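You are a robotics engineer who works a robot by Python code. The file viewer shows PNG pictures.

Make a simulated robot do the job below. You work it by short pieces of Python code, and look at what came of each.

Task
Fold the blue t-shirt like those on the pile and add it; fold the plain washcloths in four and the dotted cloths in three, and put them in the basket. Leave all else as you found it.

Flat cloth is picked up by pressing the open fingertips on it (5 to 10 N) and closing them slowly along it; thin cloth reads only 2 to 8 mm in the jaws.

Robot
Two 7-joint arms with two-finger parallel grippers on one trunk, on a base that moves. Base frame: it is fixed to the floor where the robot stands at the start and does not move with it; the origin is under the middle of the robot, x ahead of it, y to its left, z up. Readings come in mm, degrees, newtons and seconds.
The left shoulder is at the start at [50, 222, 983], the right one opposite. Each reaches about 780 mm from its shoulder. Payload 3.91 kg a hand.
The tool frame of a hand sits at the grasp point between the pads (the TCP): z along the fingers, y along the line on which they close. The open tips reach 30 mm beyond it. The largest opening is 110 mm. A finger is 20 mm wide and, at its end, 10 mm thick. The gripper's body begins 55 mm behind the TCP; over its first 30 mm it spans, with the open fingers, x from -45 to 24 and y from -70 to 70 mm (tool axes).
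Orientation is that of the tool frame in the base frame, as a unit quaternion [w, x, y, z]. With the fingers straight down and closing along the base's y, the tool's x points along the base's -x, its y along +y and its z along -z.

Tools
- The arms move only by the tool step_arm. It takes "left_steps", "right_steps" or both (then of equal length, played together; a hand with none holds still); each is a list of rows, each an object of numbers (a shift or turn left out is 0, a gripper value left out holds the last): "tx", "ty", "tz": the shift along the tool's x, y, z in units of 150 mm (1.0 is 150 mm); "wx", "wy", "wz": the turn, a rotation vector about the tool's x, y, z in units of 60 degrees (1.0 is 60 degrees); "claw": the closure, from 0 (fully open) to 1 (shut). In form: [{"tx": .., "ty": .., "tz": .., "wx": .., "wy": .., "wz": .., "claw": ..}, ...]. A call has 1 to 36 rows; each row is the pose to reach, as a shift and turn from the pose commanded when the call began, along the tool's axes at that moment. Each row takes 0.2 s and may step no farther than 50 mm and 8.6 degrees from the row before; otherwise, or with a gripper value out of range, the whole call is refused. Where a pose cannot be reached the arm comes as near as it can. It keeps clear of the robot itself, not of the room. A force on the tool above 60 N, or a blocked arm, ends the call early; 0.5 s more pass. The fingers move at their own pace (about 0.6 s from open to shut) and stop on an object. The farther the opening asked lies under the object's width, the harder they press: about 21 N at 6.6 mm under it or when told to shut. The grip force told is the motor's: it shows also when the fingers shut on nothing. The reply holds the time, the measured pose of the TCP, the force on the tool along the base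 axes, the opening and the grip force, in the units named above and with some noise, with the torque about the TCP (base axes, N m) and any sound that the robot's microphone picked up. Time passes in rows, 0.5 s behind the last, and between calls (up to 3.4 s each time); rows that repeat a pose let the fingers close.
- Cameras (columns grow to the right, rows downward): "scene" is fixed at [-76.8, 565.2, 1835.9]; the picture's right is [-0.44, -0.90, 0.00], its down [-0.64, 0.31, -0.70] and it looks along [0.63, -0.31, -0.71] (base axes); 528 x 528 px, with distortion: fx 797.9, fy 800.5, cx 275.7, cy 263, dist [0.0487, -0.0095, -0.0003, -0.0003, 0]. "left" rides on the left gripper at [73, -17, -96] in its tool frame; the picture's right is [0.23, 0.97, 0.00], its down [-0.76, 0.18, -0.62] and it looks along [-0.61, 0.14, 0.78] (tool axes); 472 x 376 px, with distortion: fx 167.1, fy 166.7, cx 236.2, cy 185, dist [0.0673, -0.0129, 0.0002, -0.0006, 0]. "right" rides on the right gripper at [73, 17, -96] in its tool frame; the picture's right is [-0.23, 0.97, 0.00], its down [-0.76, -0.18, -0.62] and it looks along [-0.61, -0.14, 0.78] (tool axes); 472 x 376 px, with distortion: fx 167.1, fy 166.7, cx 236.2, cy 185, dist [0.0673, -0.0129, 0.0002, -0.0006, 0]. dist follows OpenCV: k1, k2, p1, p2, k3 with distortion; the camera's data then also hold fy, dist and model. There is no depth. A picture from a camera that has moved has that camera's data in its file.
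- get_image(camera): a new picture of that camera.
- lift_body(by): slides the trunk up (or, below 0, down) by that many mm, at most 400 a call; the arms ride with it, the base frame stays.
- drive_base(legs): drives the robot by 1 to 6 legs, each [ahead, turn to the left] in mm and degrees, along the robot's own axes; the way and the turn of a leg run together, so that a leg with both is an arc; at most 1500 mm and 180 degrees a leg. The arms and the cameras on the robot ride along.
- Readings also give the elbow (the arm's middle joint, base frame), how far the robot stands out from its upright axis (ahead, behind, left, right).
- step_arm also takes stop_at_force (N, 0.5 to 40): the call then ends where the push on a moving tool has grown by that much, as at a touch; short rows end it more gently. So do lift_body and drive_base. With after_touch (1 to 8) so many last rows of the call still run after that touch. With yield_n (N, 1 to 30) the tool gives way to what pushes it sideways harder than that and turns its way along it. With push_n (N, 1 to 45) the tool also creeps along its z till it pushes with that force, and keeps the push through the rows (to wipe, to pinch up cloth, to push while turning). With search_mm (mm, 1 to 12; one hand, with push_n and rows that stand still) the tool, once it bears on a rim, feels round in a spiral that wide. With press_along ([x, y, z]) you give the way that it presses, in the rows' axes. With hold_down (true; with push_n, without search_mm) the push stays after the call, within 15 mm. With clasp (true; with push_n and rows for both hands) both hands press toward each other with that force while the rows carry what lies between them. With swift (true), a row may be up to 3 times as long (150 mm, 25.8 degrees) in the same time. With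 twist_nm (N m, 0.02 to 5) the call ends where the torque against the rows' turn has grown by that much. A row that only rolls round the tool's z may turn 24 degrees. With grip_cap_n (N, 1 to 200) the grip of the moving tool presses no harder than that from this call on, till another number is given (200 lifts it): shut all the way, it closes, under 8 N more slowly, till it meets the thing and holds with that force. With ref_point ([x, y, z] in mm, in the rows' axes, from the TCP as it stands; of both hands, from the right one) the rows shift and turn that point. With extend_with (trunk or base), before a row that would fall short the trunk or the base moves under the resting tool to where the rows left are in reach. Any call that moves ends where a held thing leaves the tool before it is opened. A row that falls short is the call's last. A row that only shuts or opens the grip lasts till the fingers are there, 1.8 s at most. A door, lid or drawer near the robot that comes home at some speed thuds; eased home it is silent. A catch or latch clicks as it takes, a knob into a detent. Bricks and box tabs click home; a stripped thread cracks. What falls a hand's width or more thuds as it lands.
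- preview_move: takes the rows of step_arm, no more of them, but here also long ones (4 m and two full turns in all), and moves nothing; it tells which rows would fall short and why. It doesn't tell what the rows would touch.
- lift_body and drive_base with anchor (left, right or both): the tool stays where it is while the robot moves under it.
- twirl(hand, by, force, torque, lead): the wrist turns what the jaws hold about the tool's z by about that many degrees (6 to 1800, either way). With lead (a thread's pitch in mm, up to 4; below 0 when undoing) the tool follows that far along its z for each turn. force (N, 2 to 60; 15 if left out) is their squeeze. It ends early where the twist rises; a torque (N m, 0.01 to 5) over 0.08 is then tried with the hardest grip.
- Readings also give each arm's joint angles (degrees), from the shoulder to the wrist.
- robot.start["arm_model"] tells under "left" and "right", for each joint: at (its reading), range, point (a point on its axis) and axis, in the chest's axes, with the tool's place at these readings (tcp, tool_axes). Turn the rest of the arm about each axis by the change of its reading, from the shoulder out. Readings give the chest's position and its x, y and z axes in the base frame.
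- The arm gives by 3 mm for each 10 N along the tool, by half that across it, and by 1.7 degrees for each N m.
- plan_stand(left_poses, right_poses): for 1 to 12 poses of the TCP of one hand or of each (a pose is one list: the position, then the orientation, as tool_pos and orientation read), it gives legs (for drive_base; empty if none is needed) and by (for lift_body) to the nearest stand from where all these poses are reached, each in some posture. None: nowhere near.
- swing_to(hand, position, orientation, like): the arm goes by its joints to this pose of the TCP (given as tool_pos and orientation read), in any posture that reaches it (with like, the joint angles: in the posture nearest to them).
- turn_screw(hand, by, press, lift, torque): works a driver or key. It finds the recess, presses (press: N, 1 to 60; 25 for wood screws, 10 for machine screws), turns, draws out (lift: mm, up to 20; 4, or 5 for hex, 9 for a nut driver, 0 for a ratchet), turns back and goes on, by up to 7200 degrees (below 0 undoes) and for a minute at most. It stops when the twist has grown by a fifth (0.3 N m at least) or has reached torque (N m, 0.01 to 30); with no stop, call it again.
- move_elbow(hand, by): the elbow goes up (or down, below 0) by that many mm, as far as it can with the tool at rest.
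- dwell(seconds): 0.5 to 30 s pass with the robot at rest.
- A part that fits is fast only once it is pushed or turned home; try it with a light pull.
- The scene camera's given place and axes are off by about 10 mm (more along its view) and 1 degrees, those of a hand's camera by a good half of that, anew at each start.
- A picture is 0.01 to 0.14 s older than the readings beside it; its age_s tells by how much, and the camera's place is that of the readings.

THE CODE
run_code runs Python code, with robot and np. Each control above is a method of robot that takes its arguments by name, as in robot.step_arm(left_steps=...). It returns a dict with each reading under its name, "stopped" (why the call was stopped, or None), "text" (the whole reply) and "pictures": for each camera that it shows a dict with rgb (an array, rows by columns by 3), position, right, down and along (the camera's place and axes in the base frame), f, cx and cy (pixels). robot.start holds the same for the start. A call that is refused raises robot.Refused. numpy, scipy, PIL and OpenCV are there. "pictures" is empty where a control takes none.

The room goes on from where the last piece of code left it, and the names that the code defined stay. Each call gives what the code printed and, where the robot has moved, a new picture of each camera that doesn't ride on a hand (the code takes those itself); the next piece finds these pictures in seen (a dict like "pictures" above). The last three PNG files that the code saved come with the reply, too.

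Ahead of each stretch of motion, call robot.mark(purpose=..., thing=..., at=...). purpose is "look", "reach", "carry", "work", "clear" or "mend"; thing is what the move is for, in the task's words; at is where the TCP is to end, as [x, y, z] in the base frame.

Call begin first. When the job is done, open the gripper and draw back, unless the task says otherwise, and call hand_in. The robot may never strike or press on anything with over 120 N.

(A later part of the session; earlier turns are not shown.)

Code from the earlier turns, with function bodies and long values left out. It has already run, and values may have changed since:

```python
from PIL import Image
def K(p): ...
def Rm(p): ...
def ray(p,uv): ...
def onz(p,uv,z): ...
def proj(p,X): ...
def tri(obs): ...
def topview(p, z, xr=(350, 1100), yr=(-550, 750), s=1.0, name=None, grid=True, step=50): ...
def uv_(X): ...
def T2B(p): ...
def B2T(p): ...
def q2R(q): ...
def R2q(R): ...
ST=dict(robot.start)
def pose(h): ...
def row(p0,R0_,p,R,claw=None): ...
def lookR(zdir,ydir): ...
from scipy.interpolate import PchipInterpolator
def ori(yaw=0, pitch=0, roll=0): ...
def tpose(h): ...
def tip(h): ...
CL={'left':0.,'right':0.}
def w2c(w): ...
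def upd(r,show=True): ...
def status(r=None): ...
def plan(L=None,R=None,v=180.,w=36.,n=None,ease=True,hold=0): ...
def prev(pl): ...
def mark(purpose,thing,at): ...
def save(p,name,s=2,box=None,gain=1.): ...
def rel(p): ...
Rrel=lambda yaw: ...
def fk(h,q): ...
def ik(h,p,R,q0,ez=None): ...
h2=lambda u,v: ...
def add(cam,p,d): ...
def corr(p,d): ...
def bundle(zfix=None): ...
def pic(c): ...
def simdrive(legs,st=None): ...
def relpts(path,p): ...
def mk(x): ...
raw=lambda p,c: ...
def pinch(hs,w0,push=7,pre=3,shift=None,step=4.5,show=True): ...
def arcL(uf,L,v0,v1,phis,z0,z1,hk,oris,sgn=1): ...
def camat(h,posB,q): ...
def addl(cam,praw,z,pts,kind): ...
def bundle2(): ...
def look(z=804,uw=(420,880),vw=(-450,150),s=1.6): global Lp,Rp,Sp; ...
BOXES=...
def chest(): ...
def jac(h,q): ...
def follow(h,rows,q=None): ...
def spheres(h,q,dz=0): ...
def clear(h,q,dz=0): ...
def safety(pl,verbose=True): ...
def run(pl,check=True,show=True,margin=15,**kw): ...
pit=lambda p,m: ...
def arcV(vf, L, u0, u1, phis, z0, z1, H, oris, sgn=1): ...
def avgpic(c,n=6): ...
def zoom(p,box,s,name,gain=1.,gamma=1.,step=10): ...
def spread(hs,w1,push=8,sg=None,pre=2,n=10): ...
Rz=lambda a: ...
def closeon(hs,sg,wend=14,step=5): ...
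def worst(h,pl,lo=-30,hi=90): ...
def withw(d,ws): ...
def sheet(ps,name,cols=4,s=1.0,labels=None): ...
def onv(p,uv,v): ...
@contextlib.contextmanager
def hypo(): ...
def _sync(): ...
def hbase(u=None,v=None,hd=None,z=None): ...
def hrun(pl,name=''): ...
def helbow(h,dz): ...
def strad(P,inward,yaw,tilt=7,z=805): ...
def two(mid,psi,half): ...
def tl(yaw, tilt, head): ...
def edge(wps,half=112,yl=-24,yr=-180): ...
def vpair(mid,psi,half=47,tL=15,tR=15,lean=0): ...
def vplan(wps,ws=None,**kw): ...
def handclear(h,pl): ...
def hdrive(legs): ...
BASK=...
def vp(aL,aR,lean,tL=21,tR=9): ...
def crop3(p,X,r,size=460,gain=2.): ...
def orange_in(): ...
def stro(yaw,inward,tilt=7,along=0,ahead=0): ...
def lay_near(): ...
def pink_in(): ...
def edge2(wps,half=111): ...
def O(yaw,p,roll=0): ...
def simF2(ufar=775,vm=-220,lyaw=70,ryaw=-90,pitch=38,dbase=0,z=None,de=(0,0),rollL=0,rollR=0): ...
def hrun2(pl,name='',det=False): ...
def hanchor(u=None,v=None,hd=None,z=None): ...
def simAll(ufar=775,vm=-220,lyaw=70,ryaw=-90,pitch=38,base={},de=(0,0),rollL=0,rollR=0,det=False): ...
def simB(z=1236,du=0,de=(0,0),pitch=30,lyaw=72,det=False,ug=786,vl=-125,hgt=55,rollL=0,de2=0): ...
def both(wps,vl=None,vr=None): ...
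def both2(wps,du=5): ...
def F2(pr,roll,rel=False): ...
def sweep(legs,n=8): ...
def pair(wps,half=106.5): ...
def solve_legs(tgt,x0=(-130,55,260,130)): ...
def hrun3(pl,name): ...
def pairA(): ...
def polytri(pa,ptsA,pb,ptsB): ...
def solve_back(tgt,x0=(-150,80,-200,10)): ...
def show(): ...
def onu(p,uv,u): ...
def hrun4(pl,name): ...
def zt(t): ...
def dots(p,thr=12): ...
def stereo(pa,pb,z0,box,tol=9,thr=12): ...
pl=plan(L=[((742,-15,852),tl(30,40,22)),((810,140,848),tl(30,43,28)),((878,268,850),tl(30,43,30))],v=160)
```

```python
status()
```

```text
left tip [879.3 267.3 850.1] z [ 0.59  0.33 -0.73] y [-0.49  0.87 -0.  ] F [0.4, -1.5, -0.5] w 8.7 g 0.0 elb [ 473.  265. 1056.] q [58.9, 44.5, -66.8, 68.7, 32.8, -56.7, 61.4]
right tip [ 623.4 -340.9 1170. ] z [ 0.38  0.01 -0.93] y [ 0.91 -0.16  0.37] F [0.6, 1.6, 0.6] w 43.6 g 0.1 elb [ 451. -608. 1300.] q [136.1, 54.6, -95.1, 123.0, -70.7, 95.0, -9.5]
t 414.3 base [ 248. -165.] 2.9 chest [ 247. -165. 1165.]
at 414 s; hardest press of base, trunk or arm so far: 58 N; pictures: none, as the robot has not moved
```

```python
look(804,(650,1000),(150,560),2.0)
Image.fromarray(Sp['rgb']).resize((1056,1056),Image.BICUBIC).save('scene.png')
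```

```text
at 414 s; hardest press of base, trunk or arm so far: 58 N; pictures: hands.png, tops.png, scene.png
```

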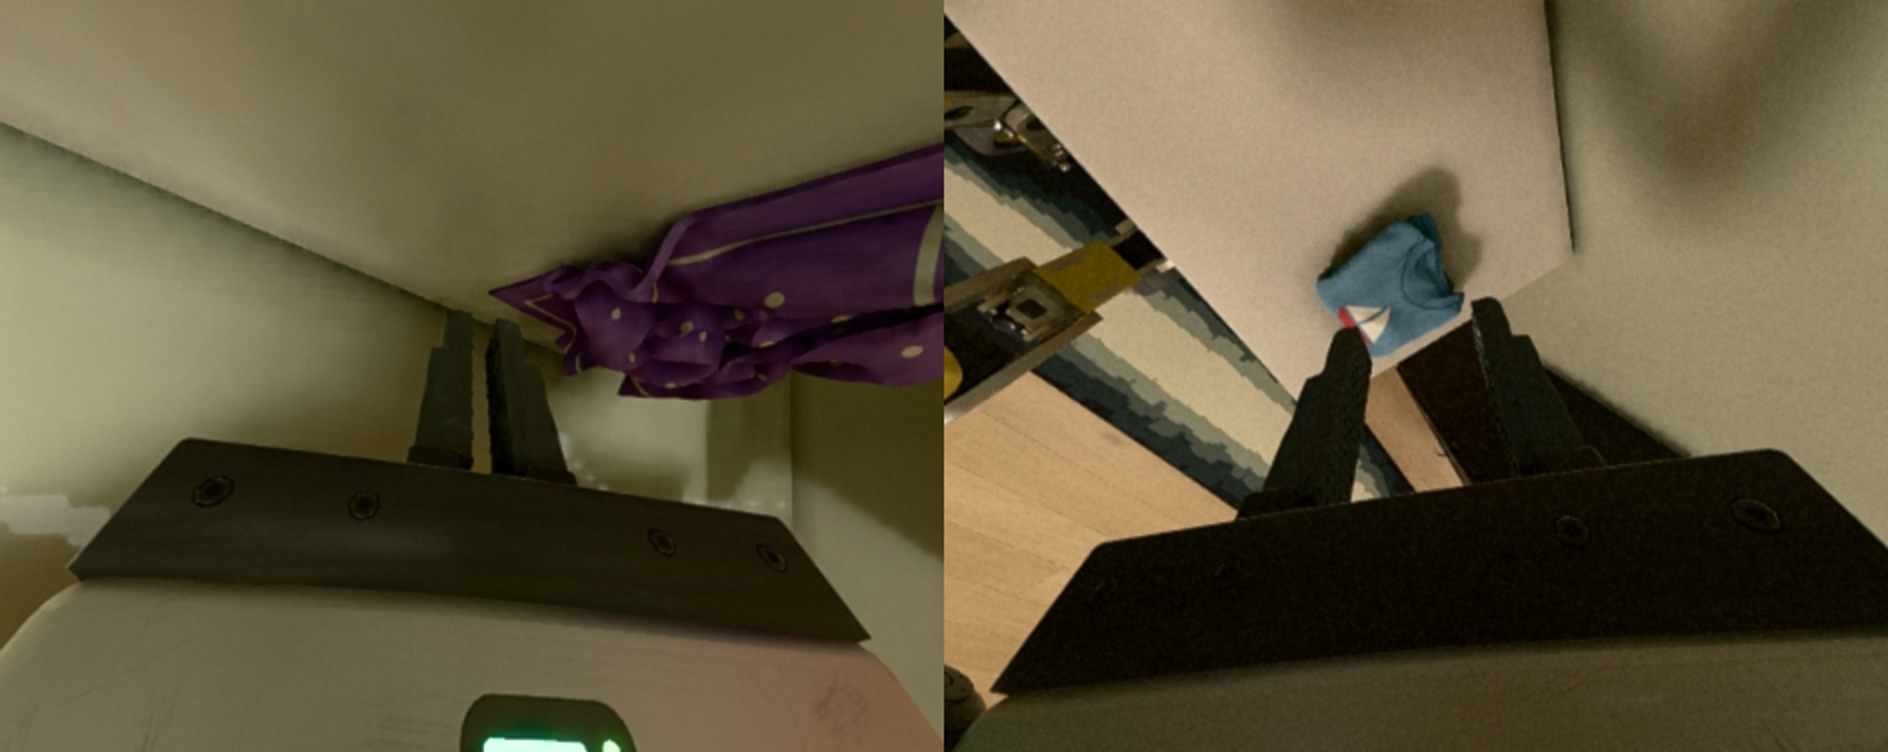

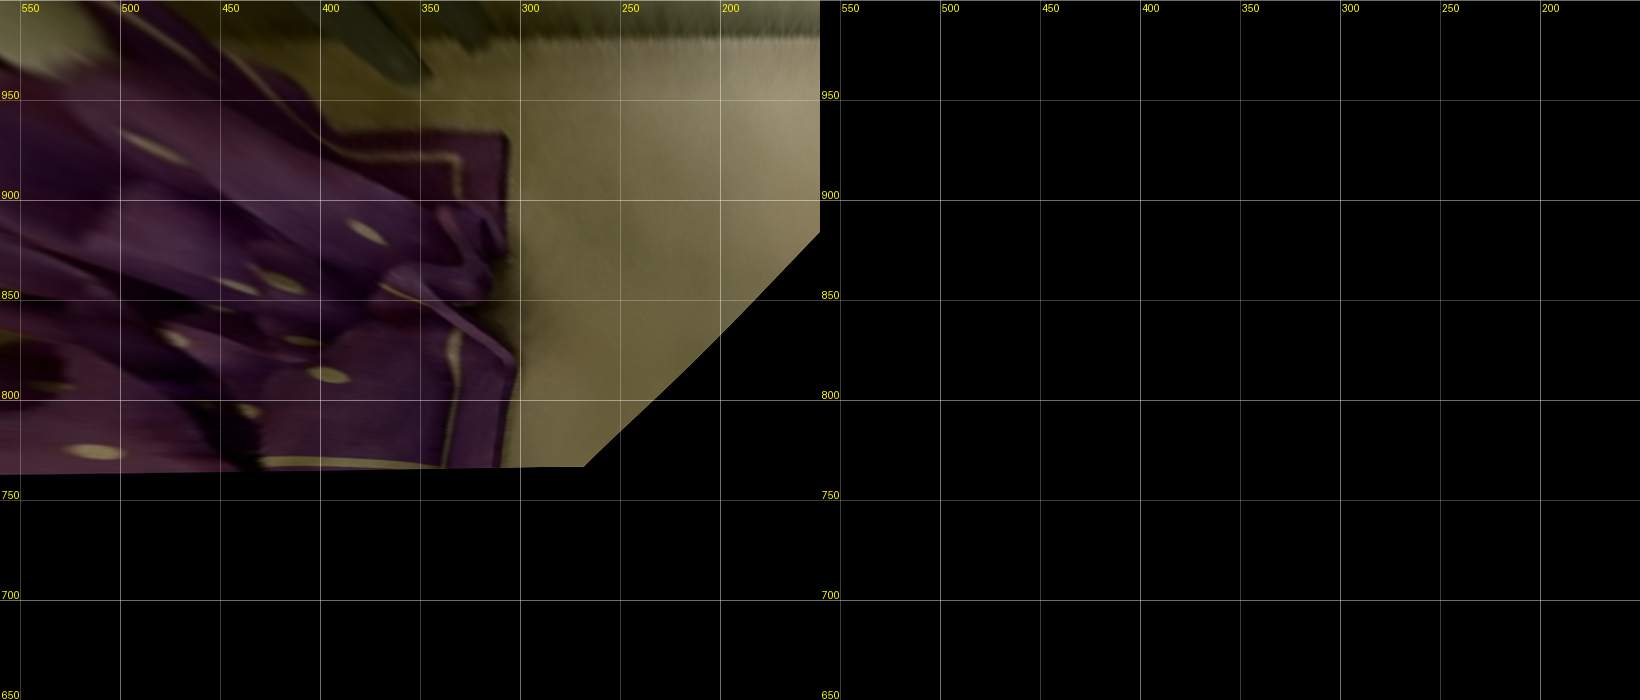

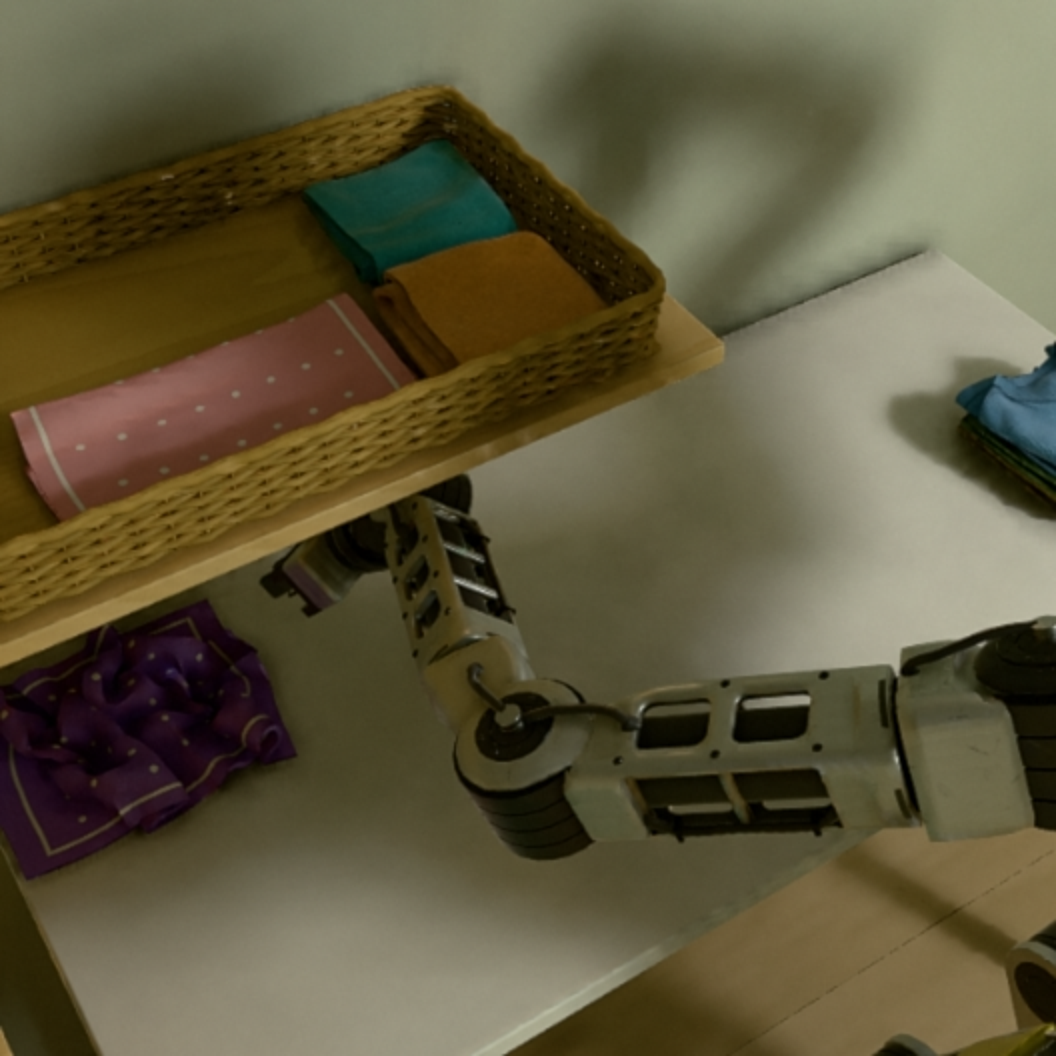

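```python
pl=plan(L=[((912,318,830),tl(30,42,30),None),((920,324,zt(42)),None,None)],v=110)
print(worst('left',pl)); prev(pl)
r=run(pl)
look(804,(650,1000),(150,560),2.0)
```

```text
[1, -5, -4, 4, 10]
rows 5 | every row is in reach
  left end elbow [ 518.  208. 1052.] q [ 63.  31. -66.  31.  43. -39.  41.] ['shelf:fore 38 (row 1)', 'basketfront:fore 60 (row 1)', 'table:hand 36 (row 5)']
left tip [920.5 324.1 808.5] z [ 0.58  0.34 -0.74] y [-0.5   0.86  0.  ] F [-1.2, -1.7, 0.3] w 8.7 g 0.0 elb [ 518.  207. 1051.] q [62.8, 30.5, -64.7, 30.7, 42.3, -39.3, 40.3]
right tip [ 623.6 -341.  1169.9] z [ 0.38  0.01 -0.93] y [ 0.91 -0.16  0.37] F [0.7, 1.7, 0.5] w 43.6 g 0.0 elb [ 451. -608. 1300.] q [136.1, 54.6, -95.1, 123.0, -70.7, 95.0, -9.5]
t 415.6 base [ 248. -165.] 2.9 chest [ 247. -165. 1165.]
{"left joints allow a turn about the tool's z of": [220.0, -140.0], 'hardest press of base, trunk or arm so far': '58 N'}
at 416 s; hardest press of base, trunk or arm so far: 58 N; pictures: scene, hands.png, tops.png
```

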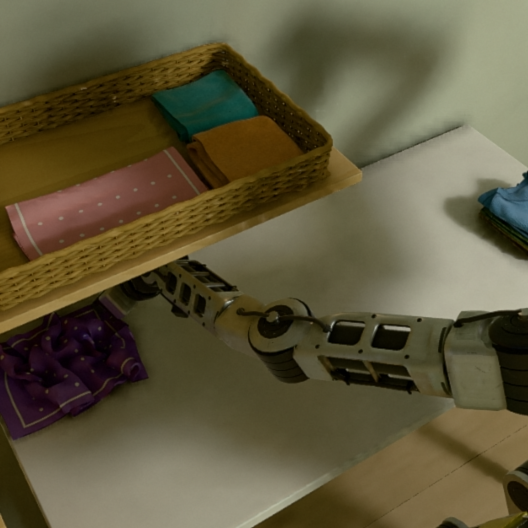

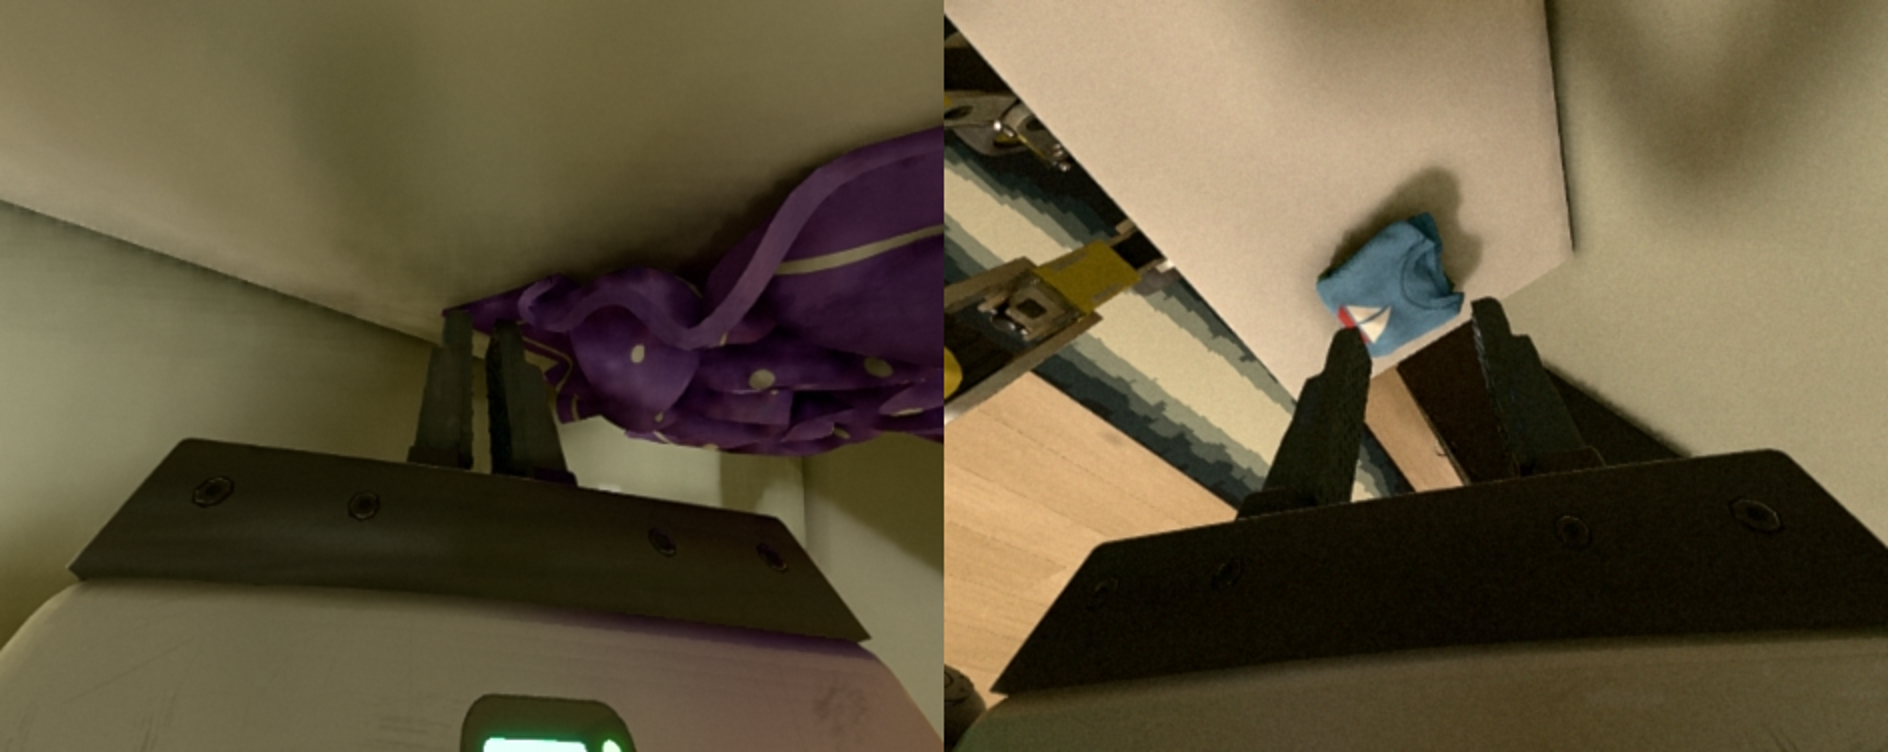

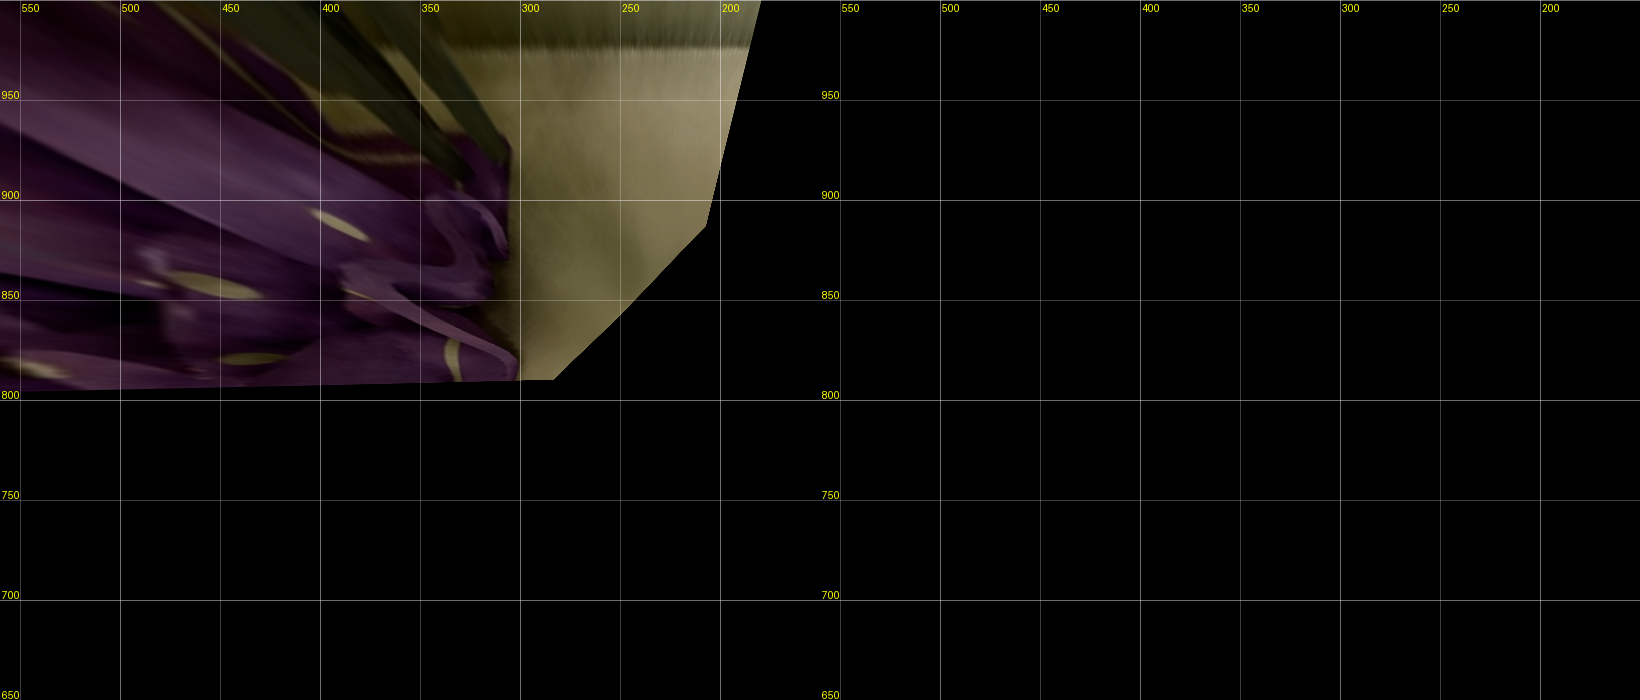

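```python
mark('work','purple dotted cloth',(800,-20,830))
pl=plan(L=[((870,170,zt(40)),tl(18,40,18),None),((800,-20,zt(30)),tl(0,30,0),None)],v=110)
pl['left_steps']=[dict(tx=0,claw=CL['left'])]*3+pl['left_steps']
print(worst('left',pl)); prev(pl)
pa=tpose('left')[1].inv().apply([0,0,-1]).tolist()
r=run(pl,push_n=8,press_along=pa)
look(804,(600,1000),(-150,450),1.6)
Image.fromarray(Sp['rgb']).resize((1056,1056),Image.BICUBIC).save('scene.png')
```

```text
[10, 10, 10, 8, 6, 10, 13, 18, 24, 30, 29, 35, 31, 29, 33, 34, 32, 36, 34, 33, 33]
rows 21 | every row is in reach
  left end elbow [ 503.  201. 1018.] q [ 55.  30. -73.  89.  35. -71.  58.] ['shelf:fore 53 (row 1)', 'table:hand 36 (row 1)']
left tip [800.9 -19.  805.8] z [ 0.51  0.01 -0.86] y [-0.01  1.    0.  ] F [1.1, 2.4, 6.5] w 8.7 g 0.0 elb [ 497.  194. 1004.] q [51.9, 28.2, -68.6, 89.1, 32.2, -72.3, 55.6]
right tip [ 623.  -341.  1170.1] z [ 0.38  0.01 -0.93] y [ 0.91 -0.16  0.37] F [1.0, 1.7, 0.3] w 43.6 g 0.2 elb [ 451. -608. 1300.] q [136.1, 54.6, -95.1, 123.0, -70.6, 95.0, -9.5]
t 420.2 base [ 248. -165.] 2.9 chest [ 247. -165. 1165.]
{"left joints allow a turn about the tool's z of": [270.0, -160.0], 'hardest press of base, trunk or arm so far': '58 N'}
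at 420 s; hardest press of base, trunk or arm so far: 58 N; pictures: scene, hands.png, tops.png, scene.png
```

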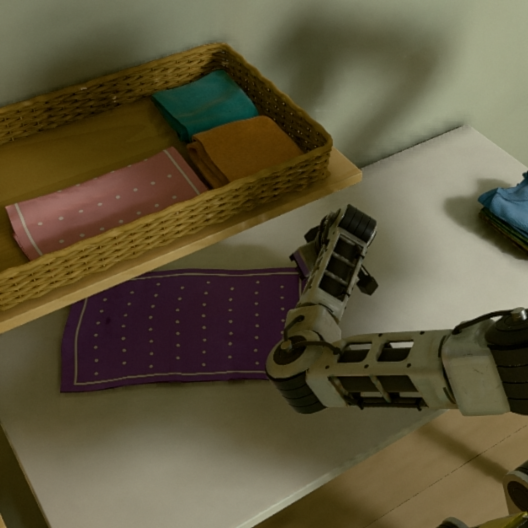

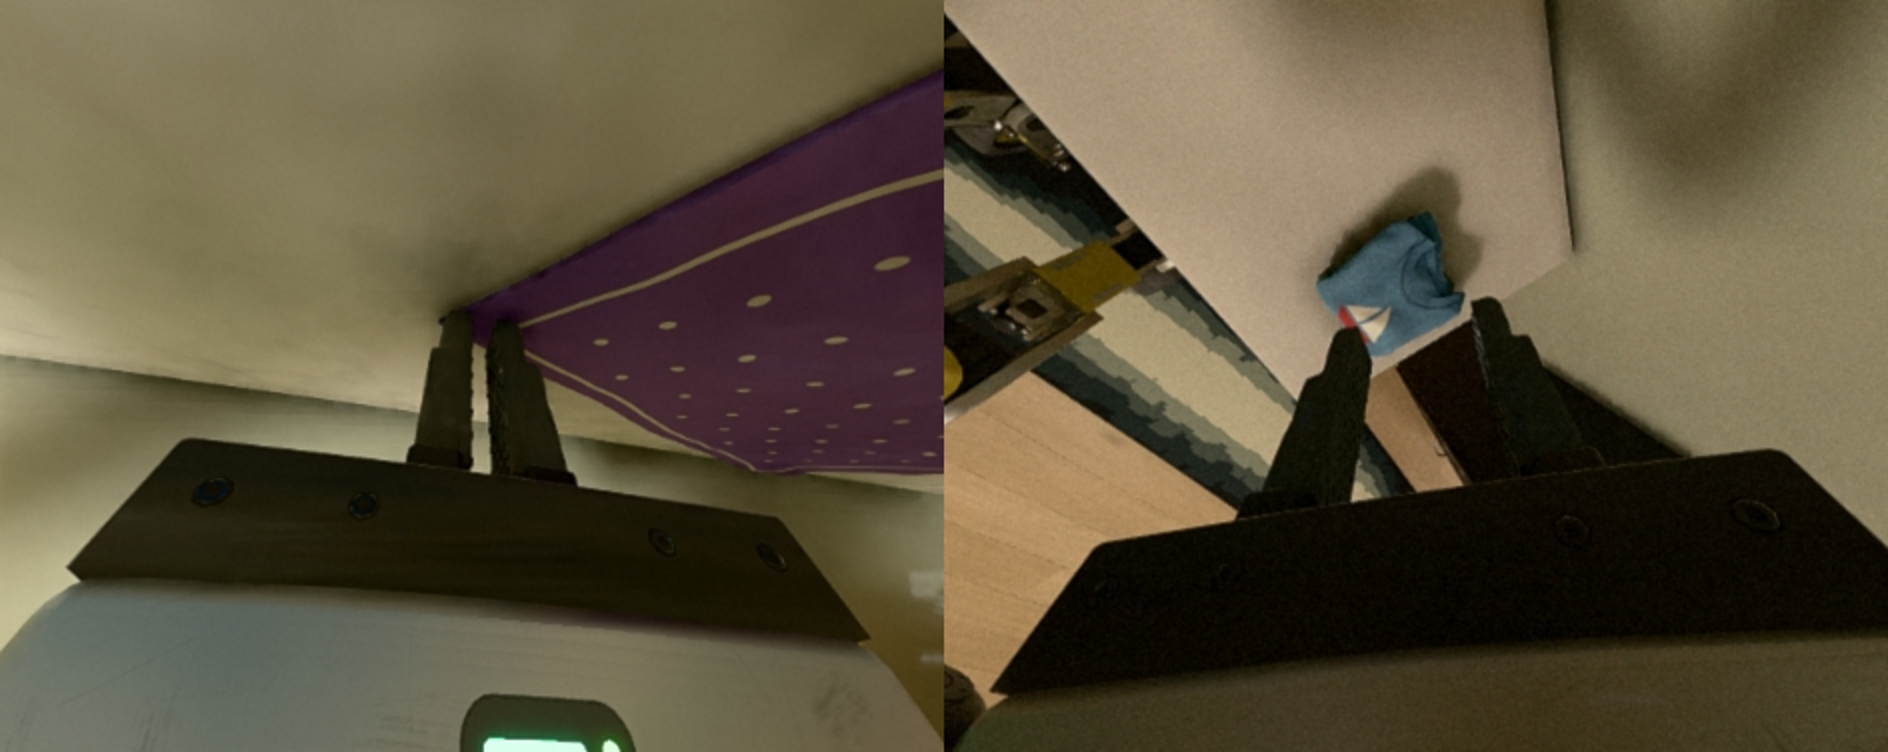

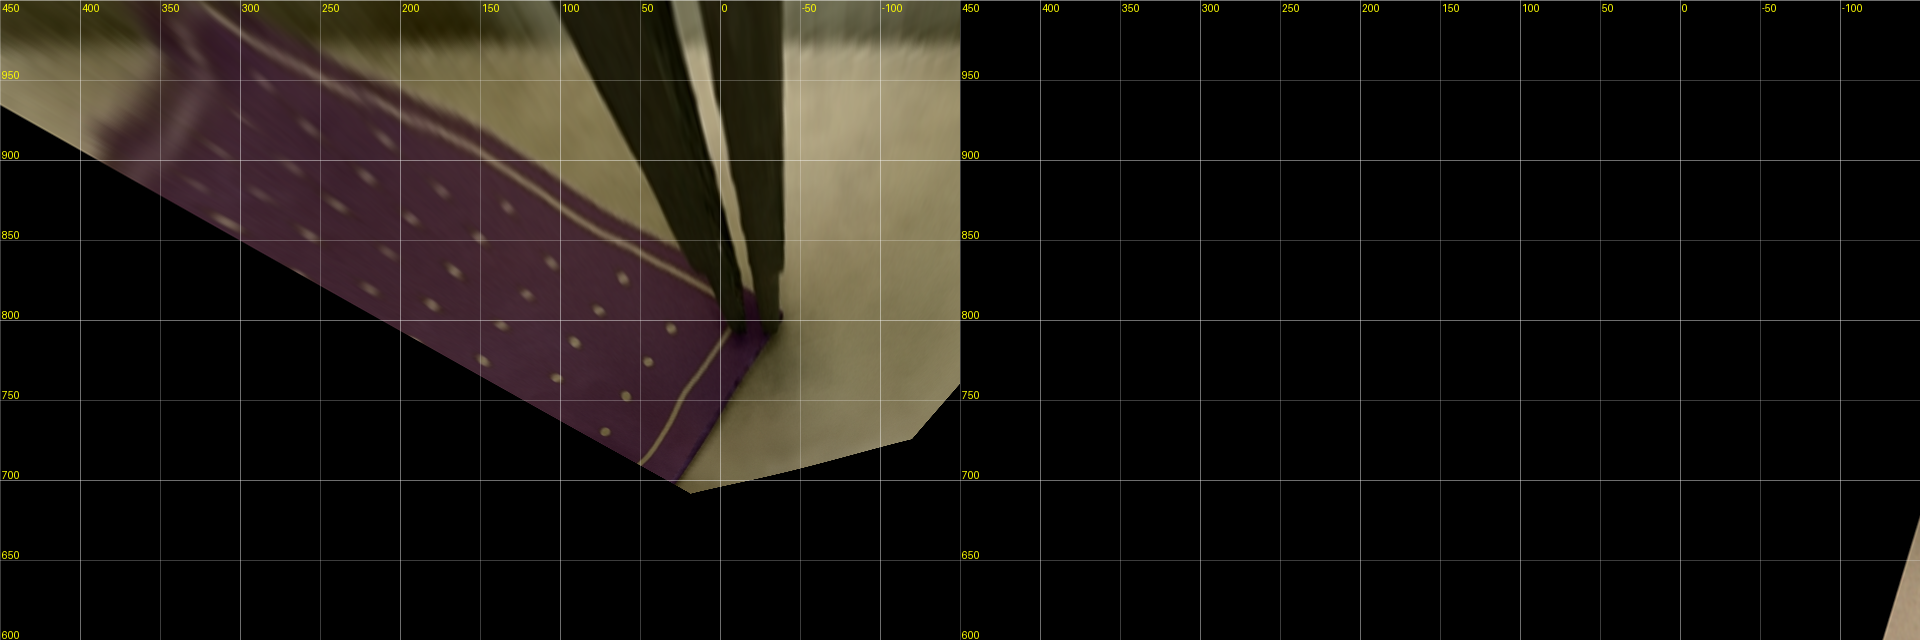

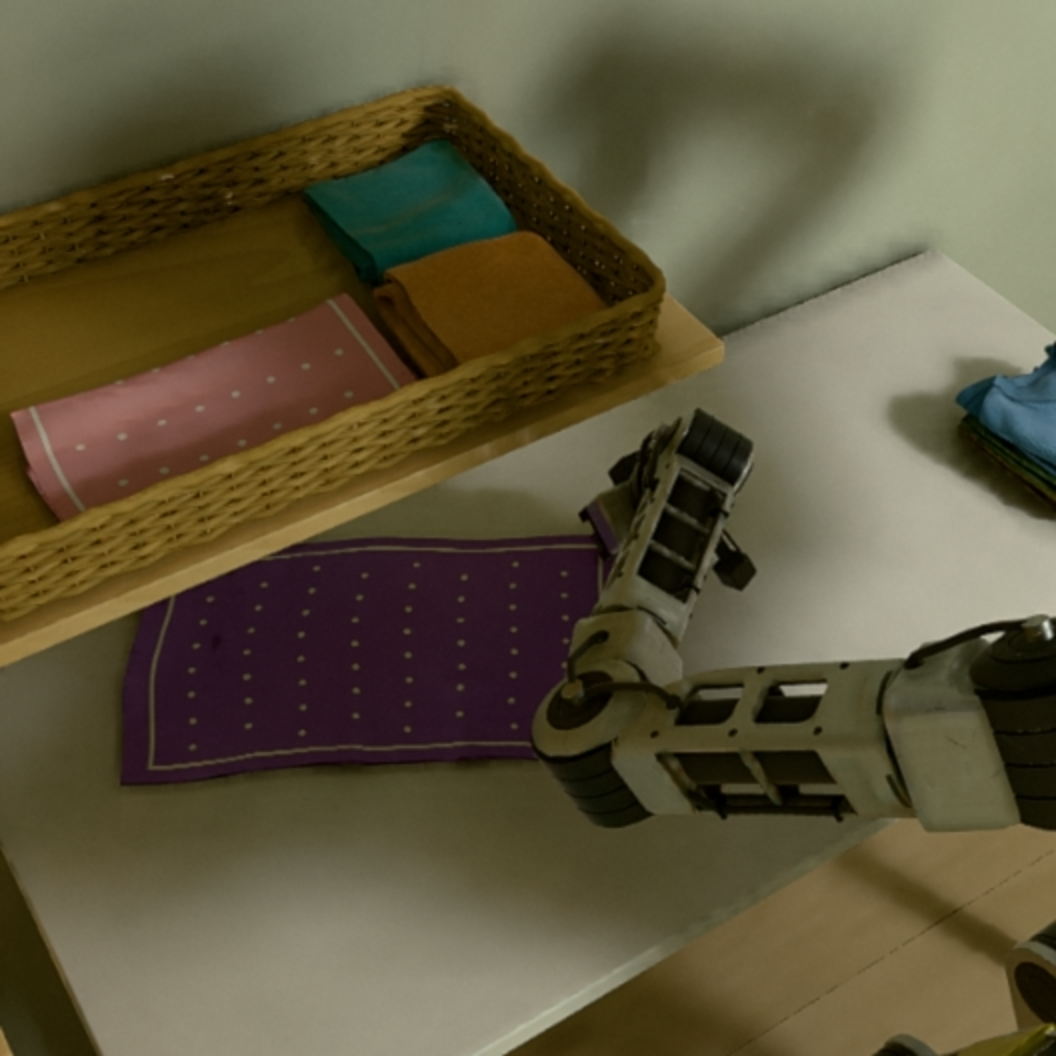

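```python
Sp=avgpic('scene') if 'avgpic' in globals() else pic('scene')
topview(Sp,803,(450,1000),(-150,560),1.8,name='tops.png')
print(BOXES); print(BASK)
```

```text
{'shelf': ([668, -20, 1100], [995, 720, 1121]), 'basketfront': ([680, 15, 1120], [700, 680, 1190]), 'wall': ([990, -900, 0], [1100, 900, 2500]), 'table': ([457, -570, 780], [990, 560, 801]), 'bed': ([-900, 620, 0], [1000, 1600, 1900]), 'pile': ([585, -528, 800], [762, -380, 862])}
{'front': ([678, 17, 1120], [694, 560, 1181]), 'right': ([679, 16, 1120], [1000, 30, 1181]), 'far': ([982, 17, 1120], [1000, 560, 1181]), 'left': ([679, 495, 1120], [1000, 515, 1181])}
at 420 s; hardest press of base, trunk or arm so far: 58 N; pictures: tops.png
```

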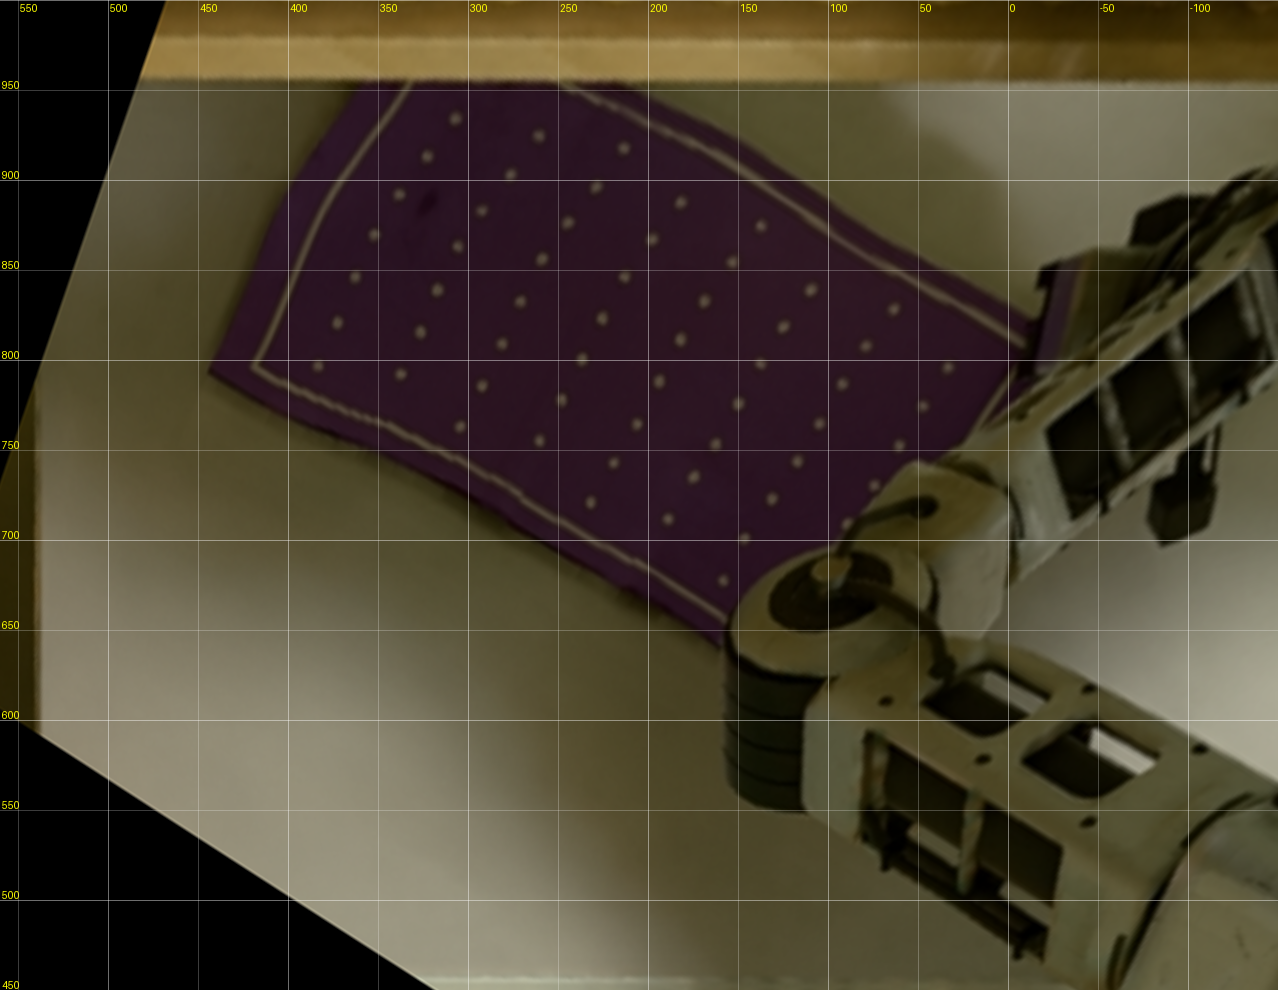

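```python
from scipy.optimize import minimize_scalar
def dragsim(path,th=61.):
    a,b=np.meshgrid(np.linspace(-10,392,16),np.linspace(-12,240,10)); X=np.c_[a.ravel(),b.ravel()]
    ts=np.r_[0,np.cumsum(np.linalg.norm(np.diff(path,axis=0),axis=1))]
    P=PchipInterpolator(ts,path)(np.linspace(0,ts[-1],80))
    for d in np.diff(P,axis=0):
        c,s=np.cos(np.radians(th)),np.sin(np.radians(th)); Y=X@np.array([[c,s],[-s,c]])
        f=lambda w:np.linalg.norm(d+w*np.c_[-Y[:,1],Y[:,0]],axis=1).sum()
        th+=np.degrees(minimize_scalar(f,bounds=(-.05,.05),method='bounded',options=dict(xatol=1e-7)).x)
    e=np.array([np.cos(np.radians(th)),np.sin(np.radians(th))]);n=np.array([-e[1],e[0]]);c0=P[-1]-10*e-12*n
    return th,c0,c0+134*e+15*n,c0+134*e+237*n,c0+252*n
for path in [[(796,-19),(712,-265)],[(796,-19),(735,-190),(655,-315)],[(796,-19),(750,-200),(650,-320)],[(796,-19),(760,-210),(640,-320)],[(796,-19),(720,-180),(640,-320)]]:
    r=dragsim(np.array(path,float)); print(path,[np.round(x) for x in r])
def pinchposes(PR,PL,th,z,dl=-10,dr=0,tl_=0,tr=0):
    return ((PL[0],PL[1],z),tl(th+90+dl,tl_,th),44),((PR[0],PR[1],z),tl(th-90+dr,tr,th),44)
th,c0,PR,PL,_=dragsim(np.array([(796,-19),(750,-200),(650,-320)],float))
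for endR in [tl(-10,10,-30),tl(-20,15,-20)]:
  with hypo():
    hrun4(plan(L=[((752,-200,zt(22)),tl(-5,22,-10),None),((652,-320,zt(10)),endR,None)],v=120),'drag')
    print(tip('left'),tpose('left')[0])
    a,b=pinchposes(PR,PL,th,802)
    a2,b2=pinchposes(PR,PL,th,850)
    hrun4(plan(L=[((645,-300,850),endR,20),((590,-130,870),tl(80,0,0),44),a2,a],R=[(None,None,None),((660,-330,1080),tl(-80,10,0),44),b2,b]),'to pinch')
```

```text
[(796, -19), (712, -265)] [np.float64(49.0), array([ 714., -280.]), array([ 792., -170.]), array([626., -23.]), array([ 526., -113.])]
[(796, -19), (735, -190), (655, -315)] [np.float64(40.0), array([ 655., -331.]), array([ 747., -232.]), array([603., -63.]), array([ 492., -139.])]
[(796, -19), (750, -200), (650, -320)] [np.float64(38.0), array([ 650., -336.]), array([ 746., -241.]), array([609., -66.]), array([ 494., -137.])]
[(796, -19), (760, -210), (640, -320)] [np.float64(35.0), array([ 639., -336.]), array([ 740., -246.]), array([611., -65.]), array([ 493., -130.])]
[(796, -19), (720, -180), (640, -320)] [np.float64(40.0), array([ 640., -336.]), array([ 733., -238.]), array([591., -68.]), array([ 478., -142.])]
drag {'left': (0, 6, 2)} {'left': {'shelf': 54, 'table': 62, 'pile': 30}} [array([ 516.,  -31., 1000.])] [array([ 53., -16., -74.,  66.,  40., -89.,  62.])]
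[ 651.61389328 -319.73632648  802.46542813] [ 647.10232044 -317.16517314  832.0125918 ]
to pinch {'left': (12, 1, 6), 'right': (0, 19, 6)} {'left': {'shelf': 24, 'basketfront': 61, 'table': 59, 'pile': 45}, 'right': {}} [array([435., 140., 920.]), array([ 595., -459., 1138.])] [array([  29.,   17.,  -47.,  108.,   36., -114.,  171.]), array([  86.,   21., -112.,   77.,  -88.,   66.,  -68.])]
drag {'left': (0, 8, 2)} {'left': {'shelf': 54, 'table': 62, 'pile': 27}} [array([519., -23., 999.])] [array([ 53., -15., -79.,  71.,  37., -88.,  57.])]
[ 651.61389329 -319.73632648  802.46542813] [ 644.31759123 -317.11169383  831.44602992]
to pinch {'left': (12, 1, 6), 'right': (0, 19, 6)} {'left': {'shelf': 24, 'basketfront': 61, 'table': 59, 'pile': 41}, 'right': {}} [array([435., 141., 920.]), array([ 595., -459., 1138.])] [array([  29.,   17.,  -47.,  108.,   36., -114.,  171.]), array([  86.,   21., -112.,   77.,  -88.,   66.,  -68.])]
at 420 s; hardest press of base, trunk or arm so far: 58 N; pictures: none, as the robot has not moved
```

```python
path=np.array([(796,-19),(725,-185),(640,-322)],float)
th,c0,PR,PL,NL=dragsim(path); print(th,c0,PR,PL,NL)
for lift,de,dl in [(0,0,-10),(70,0,-10),(70,60,-10),(70,0,-180),(70,60,-20),(0,80,-10)]:
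  with hypo():
    print('--',lift,de,dl)
    hrun4(plan(L=[((728,-185,zt(22)),tl(-10,22,-10),None),((642,-322,zt(10)),tl(-20,10,-20),None)],v=120),'drag')
    hbase(z=1165+lift)
    if de: helbow('left',de)
    a,b=pinchposes(PR,PL,th,802,dl)
    a2,b2=pinchposes(PR,PL,th,860,dl)
    hrun4(plan(L=[((600,-190,880),tl(50 if dl>-90 else -35,3,0),30),a2,a],R=[((660,-345,1130),tl(-85,15,0),44),b2,b]),'to pinch')
```

```text
39.346605756318624 [ 639.87487401 -337.61999819] [ 733.99023821 -241.06277049] [593.23999088 -69.38467674] [ 480.10432298 -142.74216204]
-- 0 0 -10
drag {'left': (0, 6, 2)} {'left': {'shelf': 54, 'table': 62, 'pile': 26}} [array([ 518.,  -34., 1004.])] [array([ 54., -17., -78.,  67.,  41., -90.,  55.])]
to pinch {'left': (17, 1, 6), 'right': (0, 19, 6)} {'left': {'shelf': 34, 'basketfront': 67, 'table': 52, 'pile': 31}, 'right': {}} [array([413., 136., 907.]), array([ 594., -464., 1140.])] [array([  24.,   16.,  -44.,  112.,   32., -114.,  168.]), array([  86.,   22., -113.,   81.,  -89.,   66.,  -67.])]
-- 70 0 -10
drag {'left': (0, 6, 2)} {'left': {'shelf': 54, 'table': 62, 'pile': 26}} [array([ 518.,  -34., 1004.])] [array([ 54., -17., -78.,  67.,  41., -90.,  55.])]
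to pinch {'left': (0, 1, 6), 'right': (0, 20, 6)} {'left': {'shelf': 42}, 'right': {}} [array([400., 140., 972.]), array([ 592., -445., 1170.])] [array([  22.,   17.,  -49.,  103.,   28., -104.,  169.]), array([  79.,   18., -115.,   72.,  -92.,   59.,  -70.])]
-- 70 60 -10
drag {'left': (0, 6, 2)} {'left': {'shelf': 54, 'table': 62, 'pile': 26}} [array([ 518.,  -34., 1004.])] [array([ 54., -17., -78.,  67.,  41., -90.,  55.])]
to pinch {'left': (0, 1, 6), 'right': (0, 20, 6)} {'left': {'shelf': 42, 'basketfront': 59}, 'right': {}} [array([398., 136., 970.]), array([ 592., -445., 1170.])] [array([  21.,   17.,  -48.,  103.,   27., -104.,  168.]), array([  79.,   18., -115.,   72.,  -92.,   59.,  -70.])]
-- 70 0 -180
drag {'left': (0, 6, 2)} {'left': {'shelf': 54, 'table': 62, 'pile': 26}} [array([ 518.,  -34., 1004.])] [array([ 54., -17., -78.,  67.,  41., -90.,  55.])]
to pinch {'left': (0, 8, 2), 'right': (0, 20, 4)} {'left': {'shelf': 42}, 'right': {}} [array([ 478.,  194., 1051.]), array([ 592., -445., 1170.])] [array([ 47.,  28., -80., 103.,  51., -87.,  19.]), array([  79.,   18., -115.,   72.,  -92.,   59.,  -70.])]
-- 70 60 -20
drag {'left': (0, 6, 2)} {'left': {'shelf': 54, 'table': 62, 'pile': 26}} [array([ 518.,  -34., 1004.])] [array([ 54., -17., -78.,  67.,  41., -90.,  55.])]
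to pinch {'left': (0, 2, 7), 'right': (0, 19, 6)} {'left': {'shelf': 42, 'basketfront': 59}, 'right': {}} [array([427., 165., 995.]), array([ 592., -445., 1170.])] [array([ 29.,  23., -59., 103.,  37., -99., 166.]), array([  79.,   18., -115.,   72.,  -92.,   59.,  -70.])]
-- 0 80 -10
drag {'left': (0, 6, 2)} {'left': {'shelf': 54, 'table': 62, 'pile': 26}} [array([ 518.,  -34., 1004.])] [array([ 54., -17., -78.,  67.,  41., -90.,  55.])]
to pinch {'left': (18, 1, 7), 'right': (0, 19, 6)} {'left': {'shelf': 29, 'basketfront': 42, 'table': 58, 'pile': 31}, 'right': {}} [array([420., 152., 916.]), array([ 594., -464., 1140.])] [array([  26.,   19.,  -47.,  112.,   36., -110.,  171.]), array([  86.,   22., -113.,   81.,  -89.,   66.,  -67.])]
at 420 s; hardest press of base, trunk or arm so far: 58 N; pictures: none, as the robot has not moved
```

```python
def e3(wps,half=111):
    L=[];R=[]
    for w in wps:
        m,psi,pit=w[:3]; op=w[3] if len(w)>3 else None
        a,b=two(m,psi,half); L.append((a,tl(psi-180,pit,0),op)); R.append((b,tl(psi-180,pit,0),op))
    return dict(L=L,R=R)
def simall(de=0,legs=[[-11,96],[133,0],[138,-81]],basket=True):
  with hypo():
    hrun2(plan(L=[((728,-185,zt(22)),tl(-10,22,-10),None),((642,-322,zt(10)),tl(-30,10,-20),None)],v=120))
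    hbase(z=1235)
    a,b=pinchposes(PR,PL,th,802,-180); a2,b2=pinchposes(PR,PL,th,860,-180)
    hrun4(plan(L=[((600,-190,880),tl(-42,3,0),30),a2,a],R=[((660,-345,1130),tl(-85,15,0),44),b2,b]),'to pinch')
    m=(PR+PL)/2
    hrun4(plan(**e3([((m[0]-12,m[1]-18,880),th+80,0),((600,-215,1000),100,3),((545,-228,1070),90,5)])),'lift')
    hrun4(plan(**e3([((620,-228,1015),90,8),((690,-228,960),90,10),((705,-228,915),90,12)])),'lay')
    hrun4(plan(**e3([((650,-228,880),90,15),((600,-228,812),90,20)])),'roll')
    hrun4(plan(**e3([((570,-228,820),90,10,44),((590,-228,802),90,5,44)])),'regrip')
    hrun4(plan(**e3([((600,-228,900),90,10,0),((570,-215,1240),90,22)])),'up')
    if not basket: return
    if de: helbow('left',de)
    print(clear('left',ST['left_joint angles'])[1])
    sweep(legs)
    print(tip('left'),tip('right'))
    hrun4(plan(**e3([((760,290,1310),92,35),((950,318,1265),90,48)])),'over')
    pl=plan(**e3([((955,318,1240),90,48),((915,318,1200),90,47),((862,318,1140),90,45)])); handclear('left',pl); handclear('right',pl)
    hrun4(pl,'lay')
simall()
```

```text
to pinch {'left': (0, 9, 2), 'right': (0, 20, 4)} {'left': {'shelf': 42}, 'right': {}} [array([ 479.,  194., 1053.]), array([ 592., -445., 1170.])] [array([ 47.,  28., -81., 103.,  51., -86.,  19.]), array([  79.,   18., -115.,   72.,  -92.,   59.,  -70.])]
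lift {'left': (0, 1, 6), 'right': (0, 2, 4)} {'left': {'shelf': 40, 'basketfront': 52}, 'right': {}} [array([ 565.,  148., 1180.]), array([ 471., -621., 1313.])] [array([  78.,   18.,  -67.,  126.,   86., -113.,   11.]), array([ 119.,   59., -107.,  142.,  -79.,   83.,   -7.])]
lay {'left': (0, 2, 6), 'right': (0, 3, 4)} {'left': {'shelf': 5, 'basketfront': 33}, 'right': {}} [array([ 548.,  149., 1125.]), array([ 538., -573., 1248.])] [array([ 67.,  19., -81.,  95.,  57., -89., -19.]), array([  96.,   46., -118.,  110., -107.,   62.,  -17.])]
roll {'left': (0, 26, 6), 'right': (0, 13, 5)} {'left': {'shelf': 18, 'basketfront': 41}, 'right': {'pile': 47}} [array([ 503.,  168., 1062.]), array([ 525., -580., 1177.])] [array([ 53.,  23., -96., 110.,  30., -84.,   1.]), array([  78.,   47., -128.,  124., -150.,   62.,   15.])]
regrip {'left': (0, 28, 6), 'right': (0, 16, 5)} {'left': {}, 'right': {'pile': 34}} [array([ 508.,  161., 1065.]), array([ 537., -569., 1192.])] [array([ 53.,  21., -91., 102.,  48., -83.,  -9.]), array([  82.,   44., -128.,  117., -125.,   55.,   -0.])]
up {'left': (0, 1, 6), 'right': (0, 3, 4)} {'left': {'shelf': 57, 'basketfront': 54}, 'right': {'pile': 45}} [array([ 547.,  158., 1339.]), array([ 441., -605., 1385.])] [array([ 109.,   20.,  -62.,  119.,  101., -114.,    8.]), array([141.,  53., -93., 130., -63.,  96., -10.])]
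[ 547.17078804  158.16614626 1338.62389545]
  path [(np.float64(247.0), np.float64(-165.0), np.float64(3.0)), (np.float64(243.0), np.float64(-166.0), np.float64(36.0)), (np.float64(241.0), np.float64(-170.0), np.float64(75.0)), (np.float64(238.0), np.float64(-159.0), np.float64(99.0)), (np.float64(230.0), np.float64(-107.0), np.float64(99.0)), (np.float64(223.0), np.float64(-61.0), np.float64(99.0)), (np.float64(221.0), np.float64(-7.0), np.float64(79.0)), (np.float64(241.0), np.float64(37.0), np.float64(50.0)), (np.float64(286.0), np.float64(67.0), np.float64(18.0))] end [286.  67.  18.]
   {'shelf': (97, 'right', 'tip'), 'basketfront': (42, 'right', 'tip'), 'bed': (70, 'left', 'elbow'), 'bfront': (48, 'right', 'tip'), 'bright': (48, 'right', 'tip')}
[ 583.06435289  209.46939506 1239.83514166] [ 640.52218225   -4.96613791 1239.84189209]
over {'left': (0, 1, 6), 'right': (0, 15, 4)} {'left': {'wall': 63, 'bed': 29}, 'right': {'wall': 63}} [array([ 523.,  433., 1294.]), array([ 647.,  -44., 1383.])] [array([100.,  14., -63.,  38.,  68., -67., -85.]), array([ 121.,    2., -112.,   54.,  -98.,   74.,  -21.])]
   left hand to basket {'front': (28, 6), 'far': (56, 2), 'left': (15, 6)}
   right hand to basket {'front': (28, 6), 'far': (56, 2)}
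lay {'left': (0, 36, 4), 'right': (0, 25, 2)} {'left': {'shelf': 36, 'basketfront': 16, 'wall': 59, 'bed': 29}, 'right': {'shelf': 36, 'basketfront': 16, 'wall': 59}} [array([ 449.,  528., 1210.]), array([ 659.,  -67., 1373.])] [array([ 82.,  37., -67.,  83.,  62., -67., -64.]), array([ 119.,    7., -117.,   85., -105.,   73.,    9.])]
at 420 s; hardest press of base, trunk or arm so far: 58 N; pictures: none, as the robot has not moved
```

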